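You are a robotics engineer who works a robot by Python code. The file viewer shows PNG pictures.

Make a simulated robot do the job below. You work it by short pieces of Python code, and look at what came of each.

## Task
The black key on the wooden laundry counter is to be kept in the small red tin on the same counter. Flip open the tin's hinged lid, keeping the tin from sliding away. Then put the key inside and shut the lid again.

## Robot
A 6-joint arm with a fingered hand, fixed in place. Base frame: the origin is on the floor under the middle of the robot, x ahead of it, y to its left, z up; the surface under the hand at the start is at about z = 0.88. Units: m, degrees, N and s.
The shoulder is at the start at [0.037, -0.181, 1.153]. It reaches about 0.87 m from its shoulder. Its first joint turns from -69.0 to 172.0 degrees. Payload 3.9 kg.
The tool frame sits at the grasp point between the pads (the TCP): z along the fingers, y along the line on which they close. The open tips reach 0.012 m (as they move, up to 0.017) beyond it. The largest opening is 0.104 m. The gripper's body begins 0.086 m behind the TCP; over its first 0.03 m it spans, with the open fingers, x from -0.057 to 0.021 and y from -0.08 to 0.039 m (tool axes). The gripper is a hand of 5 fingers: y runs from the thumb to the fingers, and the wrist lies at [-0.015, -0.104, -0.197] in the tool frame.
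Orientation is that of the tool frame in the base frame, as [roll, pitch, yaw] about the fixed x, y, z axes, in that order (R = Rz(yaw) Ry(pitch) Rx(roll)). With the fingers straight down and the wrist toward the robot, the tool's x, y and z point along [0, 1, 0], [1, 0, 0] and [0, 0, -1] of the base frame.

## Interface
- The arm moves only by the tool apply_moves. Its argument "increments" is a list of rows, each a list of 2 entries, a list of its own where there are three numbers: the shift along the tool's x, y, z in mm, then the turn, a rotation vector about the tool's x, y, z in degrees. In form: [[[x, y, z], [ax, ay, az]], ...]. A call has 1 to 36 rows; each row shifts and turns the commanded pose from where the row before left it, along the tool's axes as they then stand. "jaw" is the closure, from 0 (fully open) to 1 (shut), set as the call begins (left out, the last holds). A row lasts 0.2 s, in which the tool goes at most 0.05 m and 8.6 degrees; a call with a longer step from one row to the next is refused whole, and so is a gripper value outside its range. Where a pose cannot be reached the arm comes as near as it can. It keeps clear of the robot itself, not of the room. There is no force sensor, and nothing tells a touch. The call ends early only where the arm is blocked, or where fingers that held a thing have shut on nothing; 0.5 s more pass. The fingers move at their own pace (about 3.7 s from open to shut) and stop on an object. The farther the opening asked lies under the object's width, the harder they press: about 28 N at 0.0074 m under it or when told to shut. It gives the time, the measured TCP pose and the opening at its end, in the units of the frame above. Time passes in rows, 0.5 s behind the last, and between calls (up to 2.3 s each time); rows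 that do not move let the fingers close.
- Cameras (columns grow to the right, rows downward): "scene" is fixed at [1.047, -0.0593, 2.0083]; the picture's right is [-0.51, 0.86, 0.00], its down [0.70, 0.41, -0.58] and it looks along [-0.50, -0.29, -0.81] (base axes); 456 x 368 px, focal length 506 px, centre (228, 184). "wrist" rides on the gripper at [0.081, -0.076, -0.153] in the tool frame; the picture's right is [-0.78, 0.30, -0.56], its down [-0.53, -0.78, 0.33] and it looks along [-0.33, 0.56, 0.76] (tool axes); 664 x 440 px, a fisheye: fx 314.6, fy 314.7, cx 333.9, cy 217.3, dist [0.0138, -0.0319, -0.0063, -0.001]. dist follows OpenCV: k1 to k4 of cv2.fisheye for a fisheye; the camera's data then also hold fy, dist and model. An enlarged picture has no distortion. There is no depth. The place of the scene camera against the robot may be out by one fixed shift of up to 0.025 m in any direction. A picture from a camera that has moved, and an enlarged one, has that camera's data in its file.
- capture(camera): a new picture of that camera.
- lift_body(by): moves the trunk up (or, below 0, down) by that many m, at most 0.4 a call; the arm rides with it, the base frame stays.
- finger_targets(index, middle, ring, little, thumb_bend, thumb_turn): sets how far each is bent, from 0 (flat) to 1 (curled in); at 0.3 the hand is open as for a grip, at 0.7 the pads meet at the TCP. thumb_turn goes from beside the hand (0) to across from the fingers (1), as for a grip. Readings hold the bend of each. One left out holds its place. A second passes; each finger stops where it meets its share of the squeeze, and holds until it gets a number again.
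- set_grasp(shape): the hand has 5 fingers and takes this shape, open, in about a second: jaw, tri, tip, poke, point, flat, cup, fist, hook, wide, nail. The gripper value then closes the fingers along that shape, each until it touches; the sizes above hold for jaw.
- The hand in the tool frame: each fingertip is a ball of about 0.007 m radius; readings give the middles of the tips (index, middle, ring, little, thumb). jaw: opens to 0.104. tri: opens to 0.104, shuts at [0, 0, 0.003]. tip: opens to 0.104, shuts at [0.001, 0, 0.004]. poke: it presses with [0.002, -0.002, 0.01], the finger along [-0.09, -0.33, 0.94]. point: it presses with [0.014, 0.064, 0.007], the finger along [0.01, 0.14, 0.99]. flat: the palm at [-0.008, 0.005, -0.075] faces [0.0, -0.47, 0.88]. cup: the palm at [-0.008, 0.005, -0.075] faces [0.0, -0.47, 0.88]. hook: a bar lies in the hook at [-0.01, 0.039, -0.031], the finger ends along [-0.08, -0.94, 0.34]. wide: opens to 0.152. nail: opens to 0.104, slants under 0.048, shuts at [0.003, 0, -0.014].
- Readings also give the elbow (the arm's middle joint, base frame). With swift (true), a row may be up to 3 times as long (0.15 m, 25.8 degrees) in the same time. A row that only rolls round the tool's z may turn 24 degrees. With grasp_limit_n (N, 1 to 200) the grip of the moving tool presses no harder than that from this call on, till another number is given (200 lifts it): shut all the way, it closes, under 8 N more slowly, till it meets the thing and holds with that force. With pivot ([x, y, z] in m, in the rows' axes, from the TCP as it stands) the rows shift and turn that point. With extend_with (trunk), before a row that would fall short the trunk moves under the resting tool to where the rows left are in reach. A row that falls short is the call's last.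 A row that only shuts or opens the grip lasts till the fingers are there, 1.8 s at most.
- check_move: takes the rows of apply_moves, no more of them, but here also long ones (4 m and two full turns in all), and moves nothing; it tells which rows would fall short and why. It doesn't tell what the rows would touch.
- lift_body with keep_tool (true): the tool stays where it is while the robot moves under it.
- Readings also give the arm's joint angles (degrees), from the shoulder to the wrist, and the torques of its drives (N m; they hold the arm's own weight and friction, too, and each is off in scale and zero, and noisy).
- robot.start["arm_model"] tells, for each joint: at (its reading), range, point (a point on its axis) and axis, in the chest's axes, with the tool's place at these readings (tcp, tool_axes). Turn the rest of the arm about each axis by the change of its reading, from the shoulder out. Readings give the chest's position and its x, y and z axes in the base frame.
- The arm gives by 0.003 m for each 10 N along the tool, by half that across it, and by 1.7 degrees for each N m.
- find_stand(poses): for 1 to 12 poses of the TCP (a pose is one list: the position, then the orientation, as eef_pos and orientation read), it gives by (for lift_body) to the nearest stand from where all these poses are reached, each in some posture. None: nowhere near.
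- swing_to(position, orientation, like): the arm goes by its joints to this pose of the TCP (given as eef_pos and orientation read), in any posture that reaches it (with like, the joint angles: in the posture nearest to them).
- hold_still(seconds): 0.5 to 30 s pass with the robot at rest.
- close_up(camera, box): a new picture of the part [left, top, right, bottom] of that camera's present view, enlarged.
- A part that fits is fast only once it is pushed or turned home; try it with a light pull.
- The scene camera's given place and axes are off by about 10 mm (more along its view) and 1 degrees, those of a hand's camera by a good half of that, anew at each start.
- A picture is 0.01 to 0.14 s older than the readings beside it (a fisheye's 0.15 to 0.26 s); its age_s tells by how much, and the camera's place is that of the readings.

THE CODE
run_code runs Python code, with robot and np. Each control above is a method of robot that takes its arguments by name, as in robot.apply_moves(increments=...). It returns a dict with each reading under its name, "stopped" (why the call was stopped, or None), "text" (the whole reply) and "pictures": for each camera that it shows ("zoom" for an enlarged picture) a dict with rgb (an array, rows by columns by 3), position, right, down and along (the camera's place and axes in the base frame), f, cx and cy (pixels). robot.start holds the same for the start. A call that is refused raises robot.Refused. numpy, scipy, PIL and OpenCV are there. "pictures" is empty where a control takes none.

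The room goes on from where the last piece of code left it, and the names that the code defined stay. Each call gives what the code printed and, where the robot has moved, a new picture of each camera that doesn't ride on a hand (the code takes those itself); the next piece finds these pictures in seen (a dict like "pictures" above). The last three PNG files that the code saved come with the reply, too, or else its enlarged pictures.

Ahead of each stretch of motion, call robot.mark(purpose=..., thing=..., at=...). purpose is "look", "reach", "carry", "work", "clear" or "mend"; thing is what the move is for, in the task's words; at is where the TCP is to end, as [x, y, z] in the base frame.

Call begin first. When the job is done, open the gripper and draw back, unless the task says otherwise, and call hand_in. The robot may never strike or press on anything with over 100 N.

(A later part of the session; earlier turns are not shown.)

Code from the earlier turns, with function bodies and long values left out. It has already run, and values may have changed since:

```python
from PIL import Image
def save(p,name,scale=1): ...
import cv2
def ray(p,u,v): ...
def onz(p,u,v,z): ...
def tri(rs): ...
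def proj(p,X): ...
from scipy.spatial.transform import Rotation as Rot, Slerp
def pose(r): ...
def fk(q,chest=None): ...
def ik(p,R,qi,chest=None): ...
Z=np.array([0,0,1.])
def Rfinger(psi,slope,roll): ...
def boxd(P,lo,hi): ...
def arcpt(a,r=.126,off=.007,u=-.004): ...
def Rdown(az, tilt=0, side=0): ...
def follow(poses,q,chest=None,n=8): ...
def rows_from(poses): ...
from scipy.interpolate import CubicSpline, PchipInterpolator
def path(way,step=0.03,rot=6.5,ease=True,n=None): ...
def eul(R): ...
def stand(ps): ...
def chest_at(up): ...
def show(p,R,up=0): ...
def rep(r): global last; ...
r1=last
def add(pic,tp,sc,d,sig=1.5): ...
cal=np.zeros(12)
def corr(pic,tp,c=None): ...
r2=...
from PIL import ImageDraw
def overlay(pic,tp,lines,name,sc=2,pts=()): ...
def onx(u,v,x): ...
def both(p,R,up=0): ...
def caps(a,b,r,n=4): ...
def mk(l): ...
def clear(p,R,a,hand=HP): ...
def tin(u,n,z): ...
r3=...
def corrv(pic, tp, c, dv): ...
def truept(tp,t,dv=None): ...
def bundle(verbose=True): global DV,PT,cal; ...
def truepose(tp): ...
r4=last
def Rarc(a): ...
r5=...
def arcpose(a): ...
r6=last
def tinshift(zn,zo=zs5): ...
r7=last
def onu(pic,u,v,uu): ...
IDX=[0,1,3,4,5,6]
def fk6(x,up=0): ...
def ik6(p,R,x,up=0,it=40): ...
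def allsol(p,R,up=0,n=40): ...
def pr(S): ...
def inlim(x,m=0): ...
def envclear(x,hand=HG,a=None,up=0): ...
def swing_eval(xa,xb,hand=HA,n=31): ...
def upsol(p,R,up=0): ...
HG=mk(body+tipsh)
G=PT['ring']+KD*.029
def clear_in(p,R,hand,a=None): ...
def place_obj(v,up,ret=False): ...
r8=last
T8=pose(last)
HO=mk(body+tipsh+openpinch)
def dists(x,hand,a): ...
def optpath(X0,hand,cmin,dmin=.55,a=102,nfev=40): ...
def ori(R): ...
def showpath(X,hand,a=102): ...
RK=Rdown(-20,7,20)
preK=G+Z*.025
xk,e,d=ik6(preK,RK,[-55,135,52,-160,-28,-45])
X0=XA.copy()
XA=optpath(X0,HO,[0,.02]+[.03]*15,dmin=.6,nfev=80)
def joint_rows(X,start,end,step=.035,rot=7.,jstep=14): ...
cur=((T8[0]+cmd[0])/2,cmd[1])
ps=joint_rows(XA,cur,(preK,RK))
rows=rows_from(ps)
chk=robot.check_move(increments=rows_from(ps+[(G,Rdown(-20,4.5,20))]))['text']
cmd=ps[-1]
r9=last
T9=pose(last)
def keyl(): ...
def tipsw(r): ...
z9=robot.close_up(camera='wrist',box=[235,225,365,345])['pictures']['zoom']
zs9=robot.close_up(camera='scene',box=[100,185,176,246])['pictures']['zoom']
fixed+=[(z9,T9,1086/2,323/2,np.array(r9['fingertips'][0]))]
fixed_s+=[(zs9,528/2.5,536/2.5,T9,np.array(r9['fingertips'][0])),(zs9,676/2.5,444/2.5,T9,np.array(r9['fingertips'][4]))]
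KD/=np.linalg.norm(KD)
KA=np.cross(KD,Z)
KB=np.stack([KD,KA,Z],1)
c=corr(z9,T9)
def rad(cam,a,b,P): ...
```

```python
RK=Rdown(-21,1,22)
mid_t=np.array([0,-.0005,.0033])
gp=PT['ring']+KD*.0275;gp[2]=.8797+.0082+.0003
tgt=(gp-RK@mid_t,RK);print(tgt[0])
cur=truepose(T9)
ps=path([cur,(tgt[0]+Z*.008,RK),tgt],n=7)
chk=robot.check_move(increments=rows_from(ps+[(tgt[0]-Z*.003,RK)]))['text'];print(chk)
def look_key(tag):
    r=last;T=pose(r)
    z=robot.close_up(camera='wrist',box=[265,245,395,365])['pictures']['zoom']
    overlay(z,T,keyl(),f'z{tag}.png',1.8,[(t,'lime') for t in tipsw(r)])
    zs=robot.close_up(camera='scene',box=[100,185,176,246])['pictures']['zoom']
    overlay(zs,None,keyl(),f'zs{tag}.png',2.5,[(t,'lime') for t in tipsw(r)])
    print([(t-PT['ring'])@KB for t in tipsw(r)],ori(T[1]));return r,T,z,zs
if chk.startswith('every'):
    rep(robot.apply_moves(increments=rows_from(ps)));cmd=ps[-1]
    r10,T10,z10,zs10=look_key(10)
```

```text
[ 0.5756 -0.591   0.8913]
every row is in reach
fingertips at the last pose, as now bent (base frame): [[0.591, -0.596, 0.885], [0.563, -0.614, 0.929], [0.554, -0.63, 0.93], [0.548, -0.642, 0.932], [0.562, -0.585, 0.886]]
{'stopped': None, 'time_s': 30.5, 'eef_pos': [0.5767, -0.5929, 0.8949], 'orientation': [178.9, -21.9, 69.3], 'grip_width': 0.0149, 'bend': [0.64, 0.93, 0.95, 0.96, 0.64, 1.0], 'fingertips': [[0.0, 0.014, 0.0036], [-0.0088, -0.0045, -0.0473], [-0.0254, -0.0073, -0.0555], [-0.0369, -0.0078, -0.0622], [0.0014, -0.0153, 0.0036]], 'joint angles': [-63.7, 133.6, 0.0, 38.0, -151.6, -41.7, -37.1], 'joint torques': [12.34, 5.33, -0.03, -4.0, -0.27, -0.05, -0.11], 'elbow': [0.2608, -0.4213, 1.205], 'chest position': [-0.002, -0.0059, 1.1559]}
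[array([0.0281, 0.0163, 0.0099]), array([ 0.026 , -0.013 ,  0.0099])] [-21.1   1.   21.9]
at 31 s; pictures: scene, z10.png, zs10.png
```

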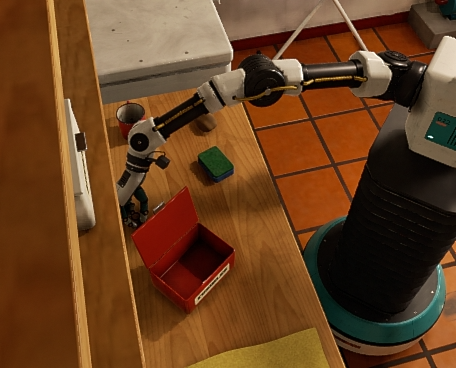

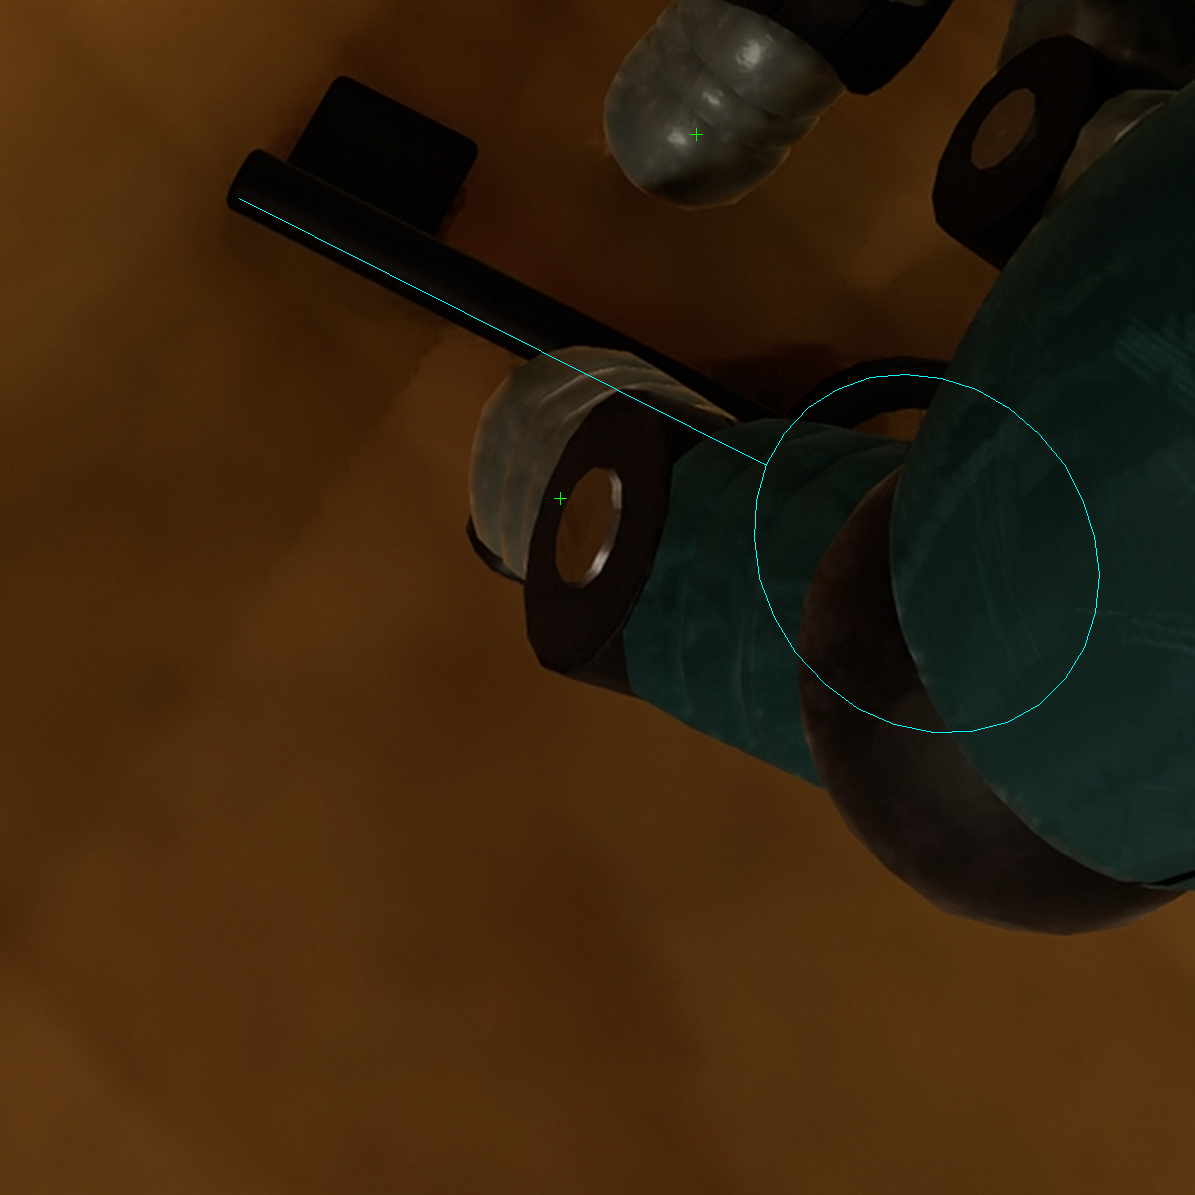

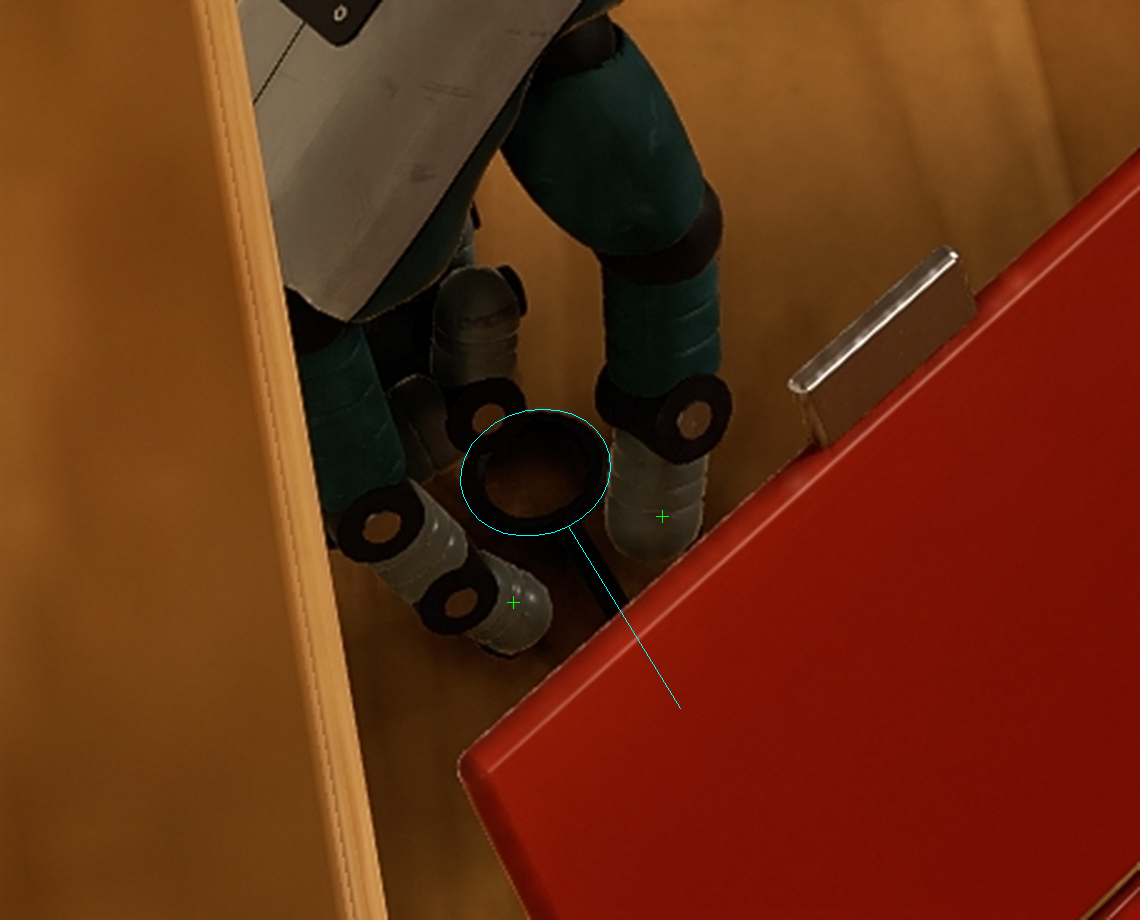

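```python
def camxy(p,u,v): return np.array([(u-p['cx'])/p['f'],(v-p['cy'])/p['f']])
z10b=robot.close_up(camera='wrist',box=[235,225,365,345])['pictures']['zoom']
def shift(za,zb,u,v,h=25,s=20):
    g=lambda z:cv2.cvtColor(np.asarray(z['rgb']).astype('uint8'),cv2.COLOR_RGB2LAB)
    t=cv2.resize(g(za)[v-h:v+h,u-h:u+h],None,fx=3,fy=3);im=cv2.resize(g(zb)[v-h-s:v+h+s,u-h-s:u+h+s],None,fx=3,fy=3)
    _,sc,_,l=cv2.minMaxLoc(cv2.matchTemplate(im,t,cv2.TM_CCOEFF_NORMED));return np.round([l[0]/3-s,l[1]/3-s,sc],2)
print('px/mm',z9['f']/190,'thumbIP',shift(z9,z10b,485,396,35),'thumbtip',shift(z9,z10b,440,385,40),'index',shift(z9,z10b,535,170,45))
add(z10,T10,1.8,{'ktip':(241,176),'bit':(481,148)},2)
fixed+=[(z10,T10,696/1.8,117/1.8,np.array(r10['fingertips'][0]))]
fixed_s+=[(zs10,510/2.5,609/2.5,T10,np.array(r9['fingertips'][0])),(zs10,654/2.5,514/2.5,T10,np.array(r9['fingertips'][4]))]
bundle()
print([(truept(T10,np.array(r9['fingertips'][i]))-PT['ring'])@KB for i in(0,4)])
# gravity model from free poses
def grav(x):
    p,R,J,pt=fk6(x);ax=J[3:].T/.2
    C=[((pt[1]+pt[2])/2,2),(pt[2],2),(pt[3]+ax[3]*.1,3),(pt[4],4),(p+R@np.array([-.01,-.06,-.14]),6)]
    return np.array([[ (np.cross(c-pt[j],Z)@ax[j] if j<k else 0) for c,k in C] for j in range(6)])
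free=[robot.start,r1,r2,r3,r4,r5,r6,r7,r8,r9]
A=np.concatenate([grav(np.array(r['joint angles'])[IDX]) for r in free]);b=np.concatenate([np.array(r['joint torques'])[IDX] for r in free])
mg=np.linalg.lstsq(A,b,rcond=None)[0];print(mg,np.std((A@mg-b).reshape(-1,6),0))
def resid(r):
    x=np.array(r['joint angles'])[IDX];return np.array(r['joint torques'])[IDX]-grav(x)@mg,fk6(x)[2][2]
print(resid(r9),resid(r10))
```

```text
px/mm 7.775263157894736 thumbIP [-2.   -5.67  0.95] thumbtip [-1.33 -9.    0.95] index [-2.33  0.33  0.71]
cost 44.79584262012945 112 cal [-0.0016 -0.0003  0.0043 -0.0037  0.0141  0.0058  0.0041  0.0068 -0.0078
 -0.0029  0.0068 -0.0057]
[[ 0.0004  0.0011 -0.0002  0.0006 -0.0023 -0.0026]
 [-0.0013 -0.0008 -0.0003 -0.0002  0.0001  0.001 ]
 [ 0.0013 -0.     -0.0003 -0.0014 -0.0016 -0.0057]
 [ 0.0006  0.0001 -0.0011 -0.      0.0006 -0.0003]
 [-0.001  -0.0002  0.0008  0.0005  0.008   0.0098]
 [-0.0008 -0.0002  0.0012  0.0016 -0.0005 -0.002 ]
 [ 0.0001  0.      0.0003  0.0016  0.0007 -0.0006]
 [ 0.0003  0.0001 -0.0004 -0.0016 -0.001  -0.0014]]
BL [ 0.5315 -0.4274  0.9656] [0.0005 0.0006 0.0007]
BR [ 0.6987 -0.4605  0.9658] [0.0007 0.0006 0.0007]
FL [ 0.5542 -0.3111  0.9656] [0.0006 0.0006 0.0007]
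FR [ 0.7206 -0.3434  0.966 ] [0.0007 0.0006 0.0007]
bit [ 0.5917 -0.582   0.8829] [0.0006 0.0007 0.0009]
cloth [ 0.8966 -0.357   0.8851] [0.0026 0.0009 0.0021]
ktip [ 0.5887 -0.5643  0.8828] [0.0006 0.0006 0.0009]
ring [ 0.5626 -0.6137  0.8829] [0.0007 0.0008 0.0009]
tabF [ 0.6558 -0.317   0.9648] [0.0007 0.0006 0.0008]
tabFj [ 0.6535 -0.3296  0.9647] [0.0007 0.0006 0.0008]
tabN [ 0.6257 -0.311   0.9643] [0.0006 0.0005 0.0008]
tabNj [ 0.6228 -0.3236  0.9647] [0.0007 0.0006 0.0008]
[array([0.0276, 0.0165, 0.0076]), array([ 0.0241, -0.0131,  0.0077])]
[18946.8823 -9448.4282     0.4919     2.321     18.2769] [0.5055 0.4966 0.2752 0.1161 0.0765 0.0375]
(array([ 0.8188, -0.8488,  0.4698, -0.0275, -0.1578, -0.0645]), array([ 0.5335,  0.2181, -0.3132,  0.0603,  0.0279,  0.0219])) (array([-2.7172, -0.0127,  2.1882, -0.0735, -0.3309, -0.1563]), array([ 0.5395,  0.1424, -0.3317,  0.0655,  0.0246,  0.0218]))
at 31 s; pictures: 186_zoom.png
```

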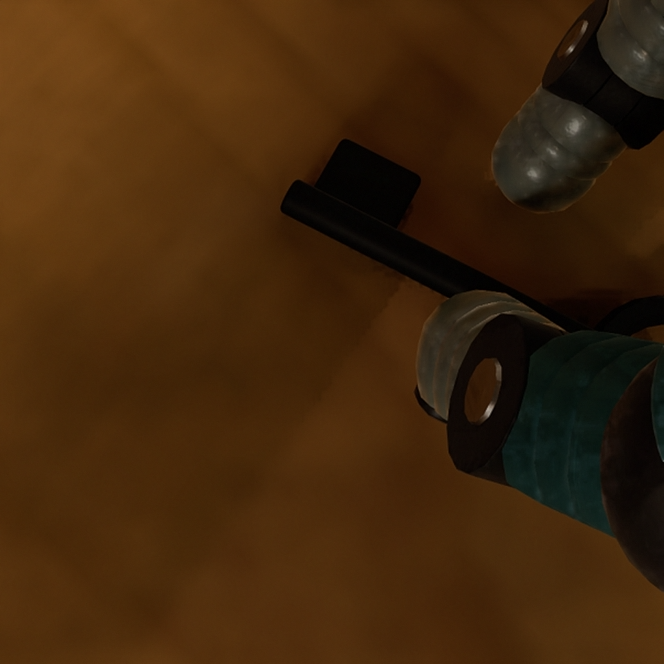

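```python
def avgzoom(cam,box,n=6):
    zs=[robot.close_up(camera=cam,box=box)['pictures']['zoom'] for _ in range(n)]
    z=dict(zs[0]);a=np.mean([np.asarray(q['rgb'],float) for q in zs],0);z['rgb']=np.clip(255*(a/170)**.6,0,255).astype('uint8');return z
za=avgzoom('wrist',[280,235,380,335]);zb=avgzoom('scene',[118,205,158,237])
def circ(cam,P,r):
    d=P-cam['position'];d/=np.linalg.norm(d);a=np.cross(d,Z);a/=np.linalg.norm(a);b=np.cross(d,a)
    return [P+r*(a*np.cos(t)+b*np.sin(t)) for t in np.linspace(0,6.283,40)]
def overlay2(pic,cam,lines,name,sc):
    im=Image.fromarray(pic['rgb']).resize((int(pic['rgb'].shape[1]*sc),int(pic['rgb'].shape[0]*sc)),Image.LANCZOS);d=ImageDraw.Draw(im)
    for L,col in lines: d.line([tuple(x) for x in proj(cam,np.array(L))*sc],fill=col,width=1)
    im.save(name)
ti,tt=[truept(T10,np.array(r10['fingertips'][i])) for i in(0,4)]
ca=corrv(za,T10,cal,DV[tuple(T10[0])]);cb=corr(zb,None)
overlay2(za,ca,keyl()+[(circ(ca,ti,.0068),'lime'),(circ(ca,tt,.008),'lime')],'za.png',1.8)
overlay2(zb,cb,keyl()+[(circ(cb,ti,.0068),'lime'),(circ(cb,tt,.008),'lime')],'zb.png',2.5)
print(ray(ca,332,332)[1]@KB,ray(cb,228,184)[1]@KB)
```

```text
[-0.0402  0.392  -0.9191] [-0.5306 -0.1279 -0.8379]
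at 31 s; pictures: za.png, zb.png
```

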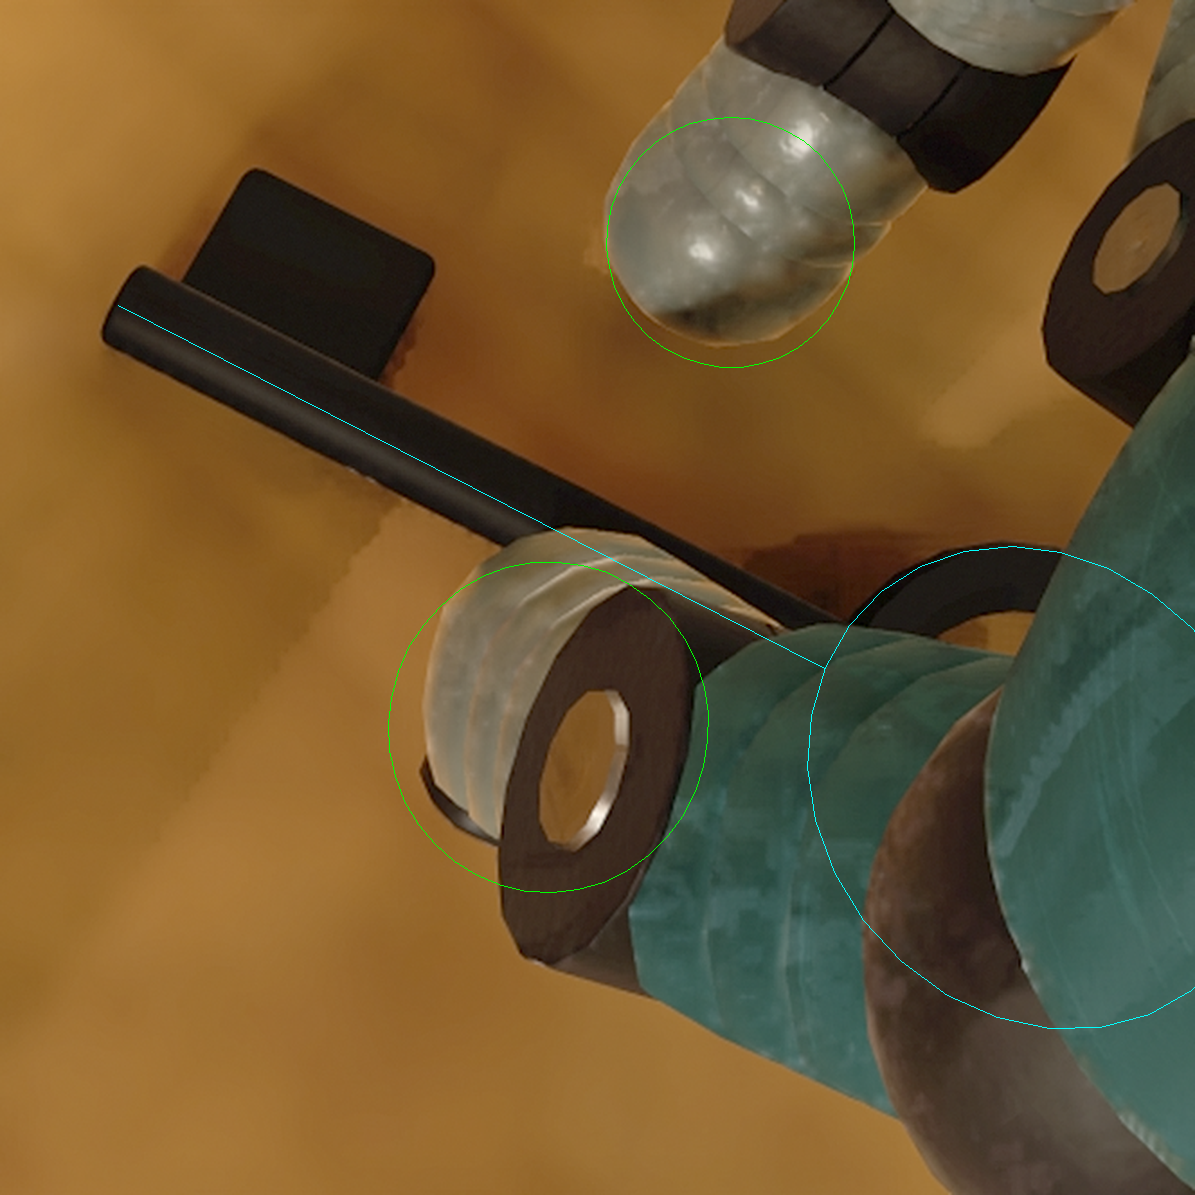

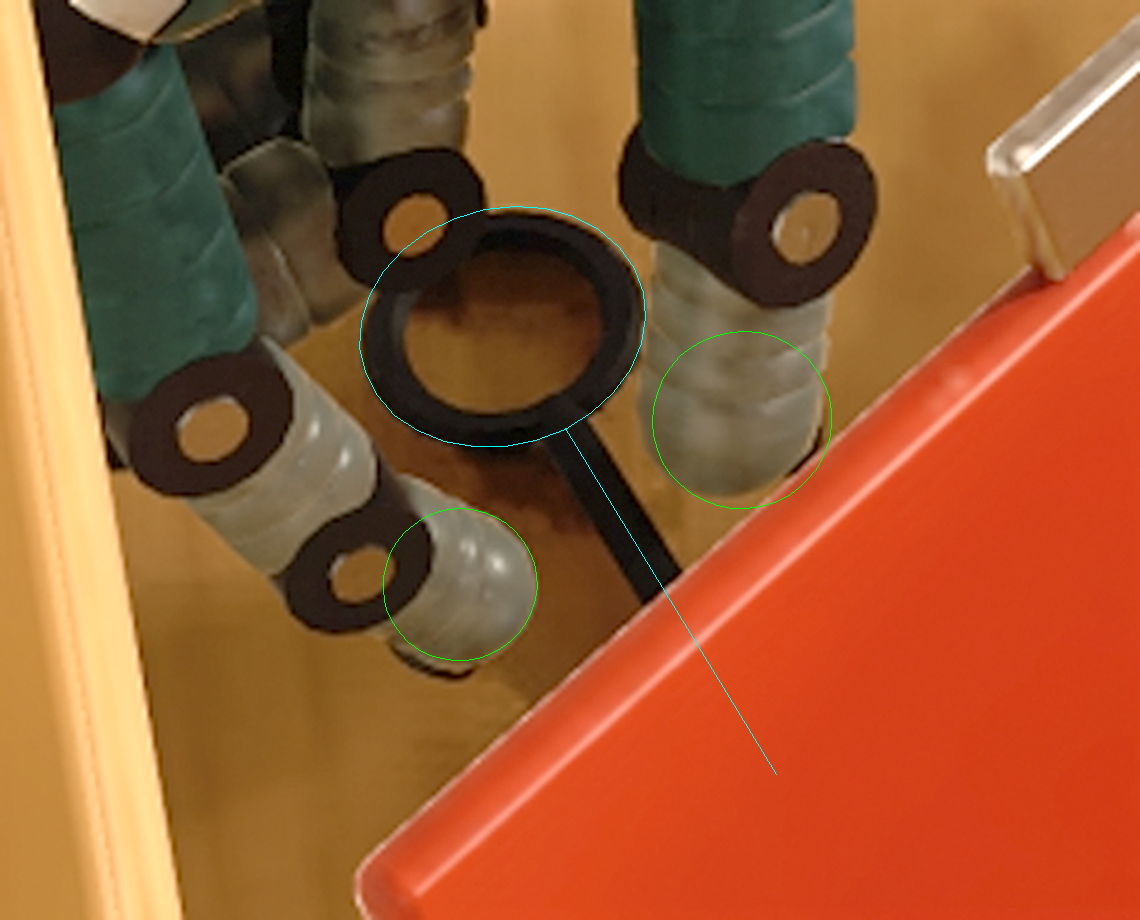

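```python
from scipy.optimize import nnls
mg=nnls(A,b)[0];print(mg);print(np.round((b-A@mg).reshape(-1,6),2))
def force(r,t,base=None):
    x=np.array(r['joint angles'])[IDX];p,R,J,pt=fk6(x);ax=J[3:].T/.2;P=p+R@np.array(t)
    Jp=np.cross(ax,P-pt);tau=np.array(r['joint torques'])[IDX]-grav(x)@mg-(0 if base is None else base)
    sg=np.array([.45,.45,.3,.1,.08,.04]);F=np.linalg.lstsq(-Jp/sg[:,None],tau/sg,rcond=None)[0]
    return np.round(F@KB,1),np.round((tau+Jp@F)/sg,1),np.round(tau,2)
base=(b-A@mg).reshape(-1,6).mean(0)
for n_,t in[('thumb',(0,-.015,.01)),('index',(0,.014,.01)),('littlePIP',(-.05,.01,-.03)),('ringPIP',(-.03,.02,-.015))]: print(n_,*force(r10,t,base))
print(force(r9,(0,0,0),base))
zc=robot.close_up(camera='scene',box=[90,90,230,240])['pictures']['zoom'];save(zc,'zc.png',2.5)
w10=robot.capture(camera='wrist')['pictures']['wrist'];save(w10,'w10.png',2)
```

```text
[49.9378  0.      0.      2.9182 18.3358]
[[-0.15 -0.74  0.1   0.22 -0.13 -0.13]
 [-0.18 -0.33  0.31 -0.01 -0.15 -0.11]
 [-0.27  0.4   0.29 -0.18 -0.06 -0.11]
 [ 0.69 -0.15  0.45 -0.03  0.08 -0.13]
 [ 1.08 -1.15 -0.11 -0.22 -0.02 -0.16]
 [-0.17  0.33  0.38 -0.09 -0.06 -0.03]
 [ 0.59  0.2   0.95  0.04 -0.06 -0.09]
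 [ 0.42 -0.65  0.65  0.13 -0.05 -0.09]
 [-0.01 -0.03  0.59  0.    0.06 -0.07]
 [ 0.73 -0.9   0.55 -0.01 -0.16 -0.06]]
thumb [-1.8 -0.2  5.7] [-0.9  0.1 -0.7 -0.1 -0.1  0.4] [-3.13  0.25  1.86 -0.04 -0.28 -0.06]
index [-1.8 -1.   5.9] [-0.7 -0.1 -0.7  0.2 -0.2  0.1] [-3.13  0.25  1.86 -0.04 -0.28 -0.06]
littlePIP [-0.8 -2.2  6.5] [-0.6  0.9 -0.2 -1.2 -1.1 -2.8] [-3.13  0.25  1.86 -0.04 -0.28 -0.06]
ringPIP [-1.2 -1.7  6.2] [-0.5  0.6 -0.5 -0.4 -0.5 -2. ] [-3.13  0.25  1.86 -0.04 -0.28 -0.06]
(array([ 0.3,  1.2, -1. ]), array([ 0.4, -1.2,  0.6,  0.3,  0.3,  0.7]), array([ 0.46, -0.6 ,  0.13,  0.01, -0.1 ,  0.03]))
at 31 s; pictures: zc.png, w10.png
```

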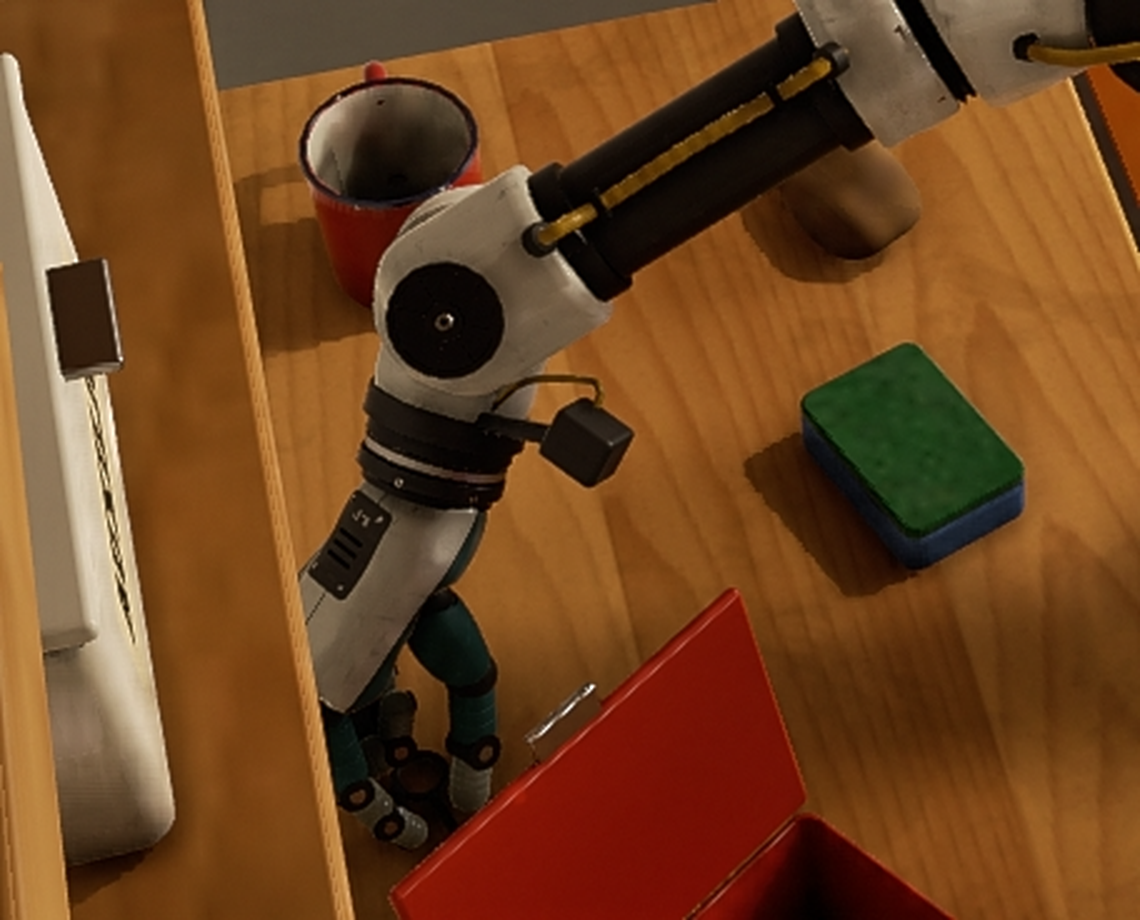

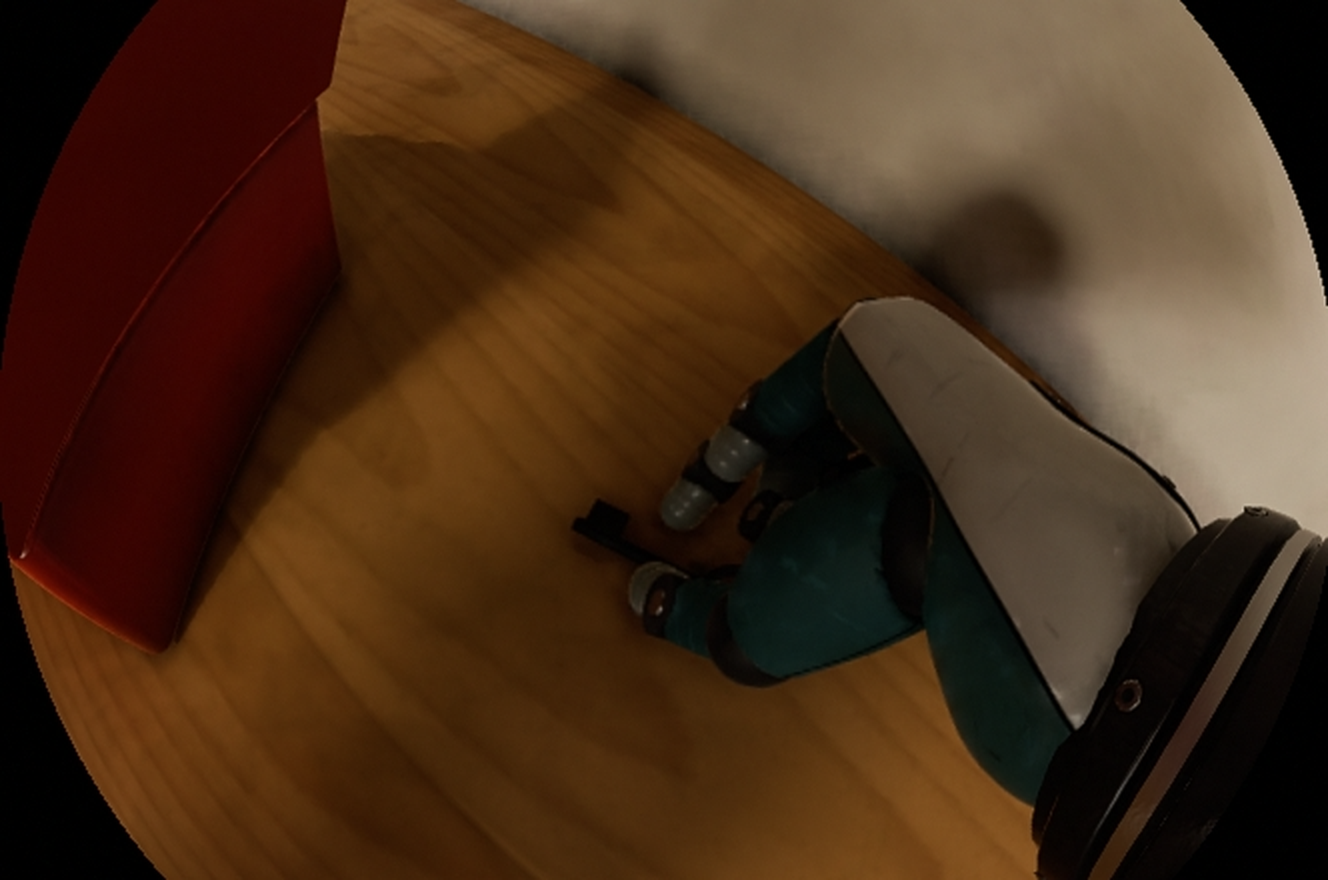

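```python
x10=np.array(r10['joint angles'])[IDX]
pf,Rf=fk6(x10)[:2];dp_=pf-T10[0];dR_=Rf@T10[1].T
th_t=np.array(r10['fingertips'][4]);thw=T10[0]+T10[1]@th_t
for o in[(-21,-1,22),(-21,-3,22),(-25,-2,20),(-25,-3,20),(-27,-3,20),(-27,-4,20),(-27,-3,22),(-24,-3,18),(-29,-4,22)]:
    R=Rdown(*o);p=thw-R@th_t;out=[]
    for dz in(0,.01):
        x,e,d=ik6(p+dp_+Z*dz,dR_@R,x10);out+=[np.round(x,1),round(d,2)]
    print(o,*out,robot.check_move(increments=rows_from([T10,(p,R)]))['text'].split('\n')[0][:110])
```

```text
(-21, -1, 22) [ -66.1  134.5   34.3 -152.4  -44.9  -34.1] 1.08 [ -64.   134.4   35.6 -154.4  -44.8  -33.1] 1.09 every row is in reach
(-21, -3, 22) [ -68.8  135.5   30.3 -152.9  -48.3  -31.1] 1.02 [ -66.7  135.3   31.7 -154.9  -48.2  -30.2] 1.04 every row is in reach
(-25, -2, 20) [ -61.8  134.9   41.3 -159.7  -38.   -27.8] 1.06 [ -59.9  134.7   42.5 -162.   -37.9  -26.5] 1.06 every row is in reach
(-25, -3, 20) [ -62.9  135.3   39.6 -160.   -39.6  -26.6] 1.07 [ -61.   135.1   40.8 -162.1  -39.6  -25.3] 1.07 every row is in reach
(-27, -3, 20) [ -61.3  135.1   42.4 -162.1  -36.9  -24.1] 1.04 [ -59.4  134.9   43.6 -164.4  -36.8  -22.7] 1.04 every row is in reach
(-27, -4, 20) [ -62.5  135.6   40.6 -162.3  -38.6  -22.9] 1.05 [ -60.5  135.4   41.8 -164.4  -38.6  -21.7] 1.05 every row is in reach
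(-27, -3, 22) [ -62.6  134.7   40.2 -158.8  -39.   -25.5] 1.06 [ -60.6  134.5   41.4 -161.   -39.   -24.2] 1.06 every row is in reach
(-24, -3, 18) [ -62.4  135.8   40.6 -162.3  -38.7  -26.5] 1.06 [ -60.4  135.6   41.7 -164.4  -38.7  -25.3] 1.06 every row is in reach
(-29, -4, 22) [ -62.   134.9   41.3 -161.1  -37.9  -21.9] 1.05 [ -60.   134.7   42.5 -163.3  -37.8  -20.5] 1.04 every row is in reach
at 31 s; pictures: scene
```

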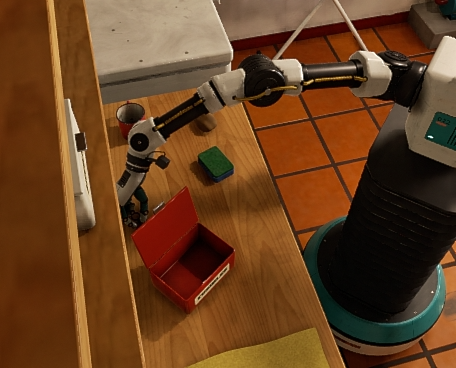

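```python
RG=Rdown(-26.5,-3.5,22)
tgt=(thw+KD*.001-KA*.0018+Z*.0007-RG@th_t,RG)
ps=path([T10,tgt],n=3,ease=False)
rep(robot.apply_moves(increments=rows_from(ps)))
print(force(last,(0,0,.01),base))
rep(robot.apply_moves(increments=[[[0,0,0],[0,0,0]]]*2,jaw=1.0,grasp_limit_n=6))
print(force(last,(0,0,.01),base))
r11=last;T11=pose(last);print([(t-PT['ring'])@KB for t in tipsw(last)],ori(T11[1]))
za11=avgzoom('wrist',[280,235,380,335],3);zb11=avgzoom('scene',[118,205,158,237],3);save(za11,'za.png',1.5);save(zb11,'zb.png',2)
```

```text
{'stopped': None, 'time_s': 31.6, 'eef_pos': [0.5769, -0.5929, 0.8944], 'orientation': [-176.3, -21.9, 62.0], 'grip_width': 0.0148, 'bend': [0.64, 0.93, 0.95, 0.96, 0.64, 1.0], 'fingertips': [[0.0, 0.014, 0.0036], [-0.0088, -0.0045, -0.0473], [-0.0254, -0.0073, -0.0555], [-0.0369, -0.0078, -0.0622], [0.0, -0.0139, 0.0034]], 'joint angles': [-62.8, 134.9, 0.0, 39.7, -159.1, -39.9, -25.3], 'joint torques': [14.04, 4.89, -0.04, -4.19, -0.53, 0.06, -0.24], 'elbow': [0.2646, -0.4161, 1.209], 'chest position': [-0.0011, -0.0049, 1.1564]}
(array([-0.3,  0.5,  4. ]), array([ 1.3,  0.3,  0.6,  0.7,  0.1, -2.4]), array([-1.65, -0.34,  1.71, -0.11, -0.27, -0.18]))
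{'stopped': None, 'time_s': 33.2, 'eef_pos': [0.5769, -0.5925, 0.8935], 'orientation': [-176.5, -21.9, 62.1], 'grip_width': 0.0085, 'bend': [0.67, 0.97, 0.99, 1.0, 0.68, 1.0], 'fingertips': [[0.0005, 0.011, 0.0044], [-0.0091, -0.0032, -0.0523], [-0.0257, -0.0076, -0.0612], [-0.0355, -0.0082, -0.0659], [-0.0002, -0.0107, 0.0031]], 'joint angles': [-62.7, 134.9, 0.0, 39.9, -159.2, -39.7, -25.3], 'joint torques': [14.01, 4.43, 0.36, -3.64, -0.29, 0.21, -0.12], 'elbow': [0.2646, -0.4161, 1.209], 'chest position': [-0.0012, -0.0045, 1.1558]}
(array([-1.4, -1. ,  5.3]), array([ 1.7, -2.1,  1.8,  1. ,  0.5, -0.1]), array([-1.68, -0.82,  2.25,  0.14, -0.12, -0.06]))
[array([0.0277, 0.0135, 0.0061]), array([ 0.0261, -0.0081,  0.0083])] [-26.6  -3.2  21.9]
at 33 s; pictures: scene, za.png, zb.png
```

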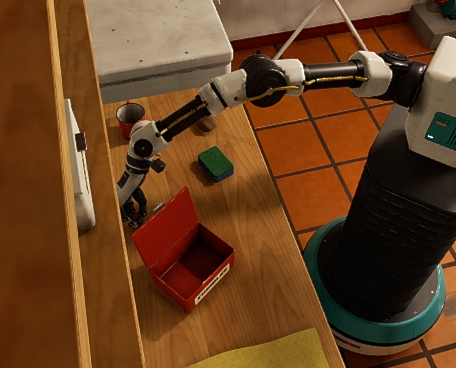

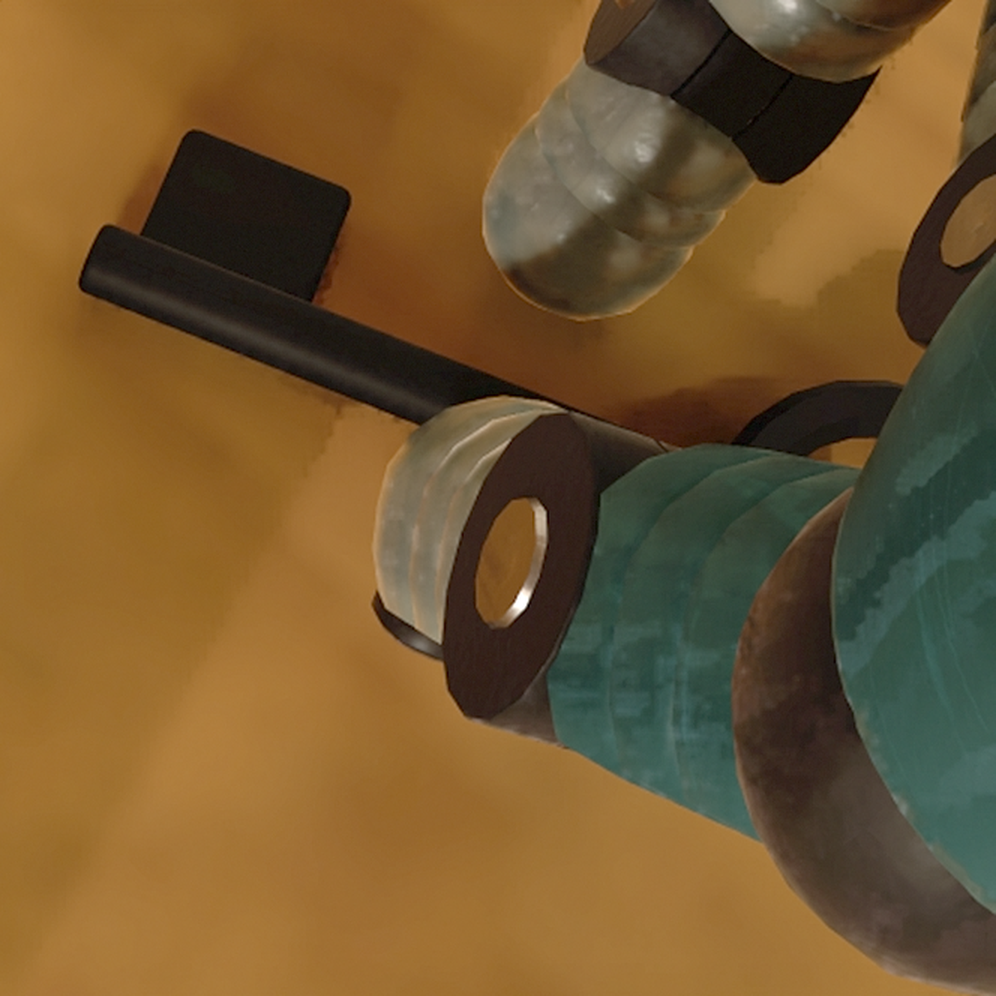

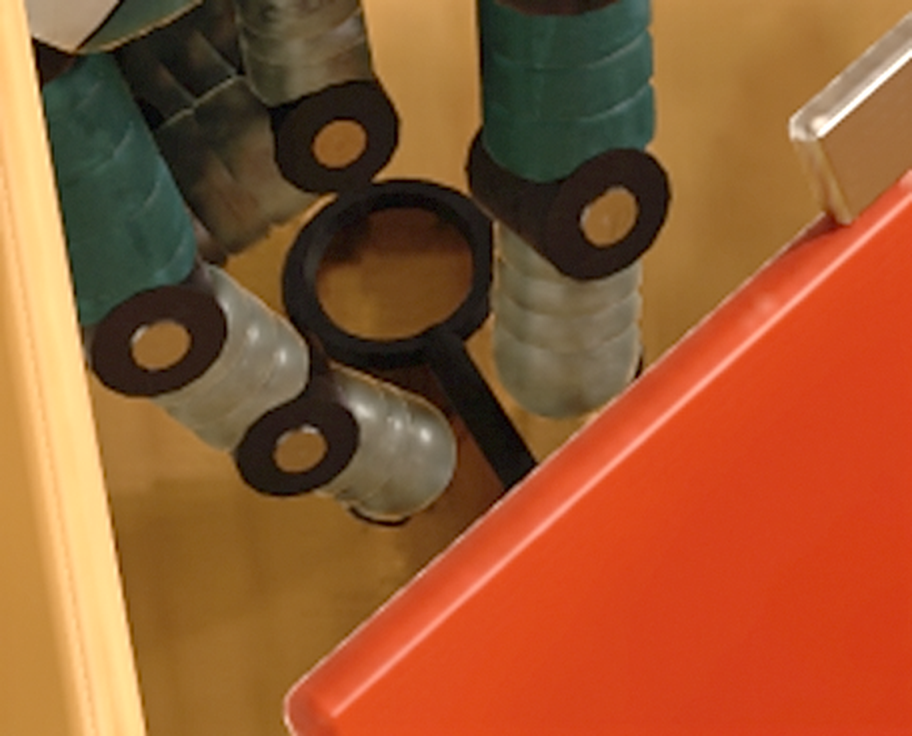

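```python
def wrow(T,dw): return [[round(float(v),3) for v in T[1].T@np.array(dw)*1000],[0,0,0]]
rep(robot.apply_moves(increments=[wrow(T11,-KA*.0005+Z*.0002)]*3+[[[0,0,0],[0,0,0]]]*4,jaw=1.0))
print(force(last,(0,0,.01),base))
r12=last;T12=pose(last);print([(t-PT['ring'])@KB for t in tipsw(last)],ori(T12[1]))
za12=avgzoom('wrist',[280,235,380,335],3);zb12=avgzoom('scene',[118,205,158,237],3);save(za12,'za.png',1.5);save(zb12,'zb.png',2)
```

```text
{'stopped': None, 'time_s': 34.7, 'eef_pos': [0.5756, -0.5925, 0.8951], 'orientation': [-176.6, -21.9, 62.0], 'grip_width': 0.0084, 'bend': [0.66, 1.0, 1.0, 1.0, 0.68, 1.0], 'fingertips': [[0.0014, 0.012, 0.0032], [-0.0095, -0.0013, -0.0591], [-0.0245, -0.005, -0.0646], [-0.0372, -0.0062, -0.0702], [-0.0001, -0.0099, 0.0032]], 'joint angles': [-61.6, 134.5, 0.0, 41.5, -159.8, -38.8, -25.6], 'joint torques': [13.83, 3.86, 0.37, -3.82, -0.67, -0.12, -0.22], 'elbow': [0.26, -0.4161, 1.2132], 'chest position': [-0.0005, -0.0037, 1.1558]}
(array([0.4, 2.1, 3.4]), array([ 1.4, -1.3,  1.2,  1. ,  0.3, -1.1]), array([-1.74, -1.67,  2.01, -0.25, -0.45, -0.16]))
[array([0.0275, 0.0134, 0.0091]), array([ 0.0257, -0.0084,  0.0098])] [-26.7  -3.2  21.9]
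at 35 s; pictures: scene, za.png, zb.png
```

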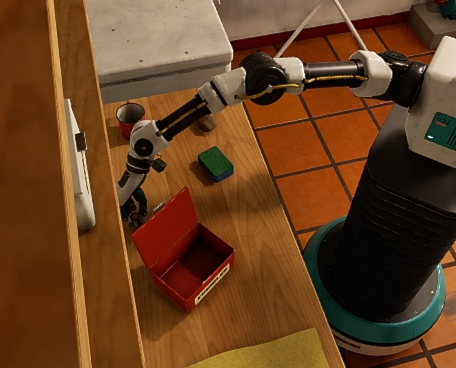

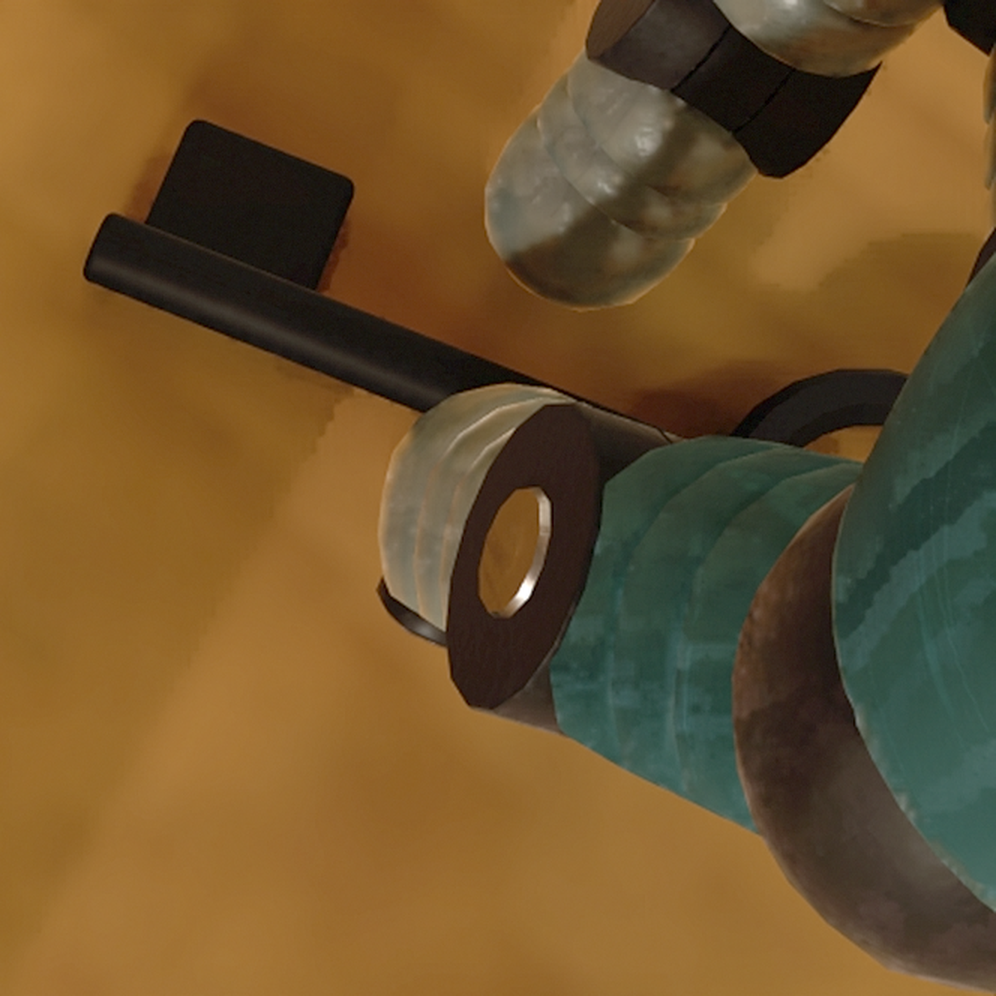

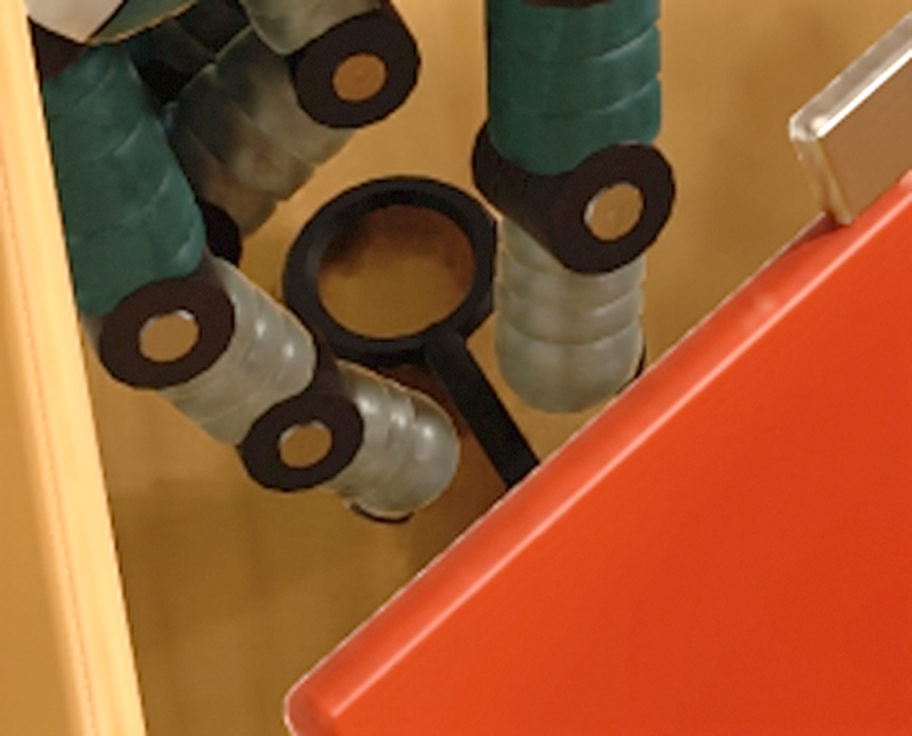

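```python
print('scene px/mm',zb['f']/1340)
for nm,(u,v,h) in {'ring':(198,108,28),'ringbot':(215,172,14),'shaft':(245,215,14),'tab':(415,75,20),'thumb':(283,195,18),'index':(210,230,18)}.items():
    print(nm,shift(zb,zb11,u,v,h,12),shift(zb11,zb12,u,v,h,12))
print('wrist px/mm',za['f']/195)
for nm,(u,v,h) in {'bit':(130,140,70),'ring':(550,275,30),'index':(370,170,50),'thumb':(300,350,60)}.items():
    print(nm,shift(za11,za12,u,v,h,20))
```

```text
scene px/mm 4.3008208955223886
ring [-6.33  4.67  0.84] [ 4.33 -1.    0.73]
ringbot [-4.67  5.    0.96] [ 1.   -1.33  0.98]
shaft [-1.33  8.    0.97] [ 0.   -2.33  0.99]
tab [0. 0. 1.] [0. 0. 1.]
thumb [-4.33 10.    0.74] [ 3.   -3.    0.89]
index [12.   -6.    0.85] [ 1.67 -1.    0.92]
wrist px/mm 10.028205128205128
bit [ 3.   -7.33  1.  ]
ring [-0.33 -7.33  0.98]
index [ 1.   -6.    0.97]
thumb [ 3.   -8.    0.99]
at 35 s; pictures: none, as the robot has not moved
```

```python
rep(robot.apply_moves(increments=[wrow(T12,Z*.00025)]*4+[[[0,0,0],[0,0,0]]]*3,jaw=1.0,grasp_limit_n=9))
print(force(last,(0,0,.01),base))
r13=last;T13=pose(last);print([(t-PT['ring'])@KB for t in tipsw(last)],ori(T13[1]))
za13=avgzoom('wrist',[280,235,380,335],3);zb13=avgzoom('scene',[118,205,158,237],3);save(za13,'za.png',1.5);save(zb13,'zb.png',2)
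```

```text
{'stopped': None, 'time_s': 36.2, 'eef_pos': [0.5754, -0.5921, 0.8951], 'orientation': [-176.6, -22.1, 62.1], 'grip_width': 0.0083, 'bend': [0.66, 1.0, 1.0, 1.0, 0.69, 1.0], 'fingertips': [[0.0014, 0.012, 0.0032], [-0.0081, -0.0021, -0.0586], [-0.025, -0.0041, -0.0665], [-0.0372, -0.0058, -0.0706], [-0.0001, -0.0099, 0.0032]], 'joint angles': [-61.6, 134.5, 0.0, 41.4, -159.7, -38.9, -25.6], 'joint torques': [12.97, 3.55, 0.39, -4.19, -0.76, 0.03, -0.22], 'elbow': [0.26, -0.4161, 1.2132], 'chest position': [-0.0006, -0.0035, 1.1558]}
(array([0.9, 1.4, 4.2]), array([ 0.2, -1.4,  0.1,  1.1,  0. , -0.4]), array([-2.6 , -1.98,  1.65, -0.34, -0.3 , -0.16]))
[array([0.0277, 0.0131, 0.0091]), array([ 0.0259, -0.0088,  0.0098])] [-26.6  -3.1  22.1]
at 36 s; pictures: scene, za.png, zb.png
```

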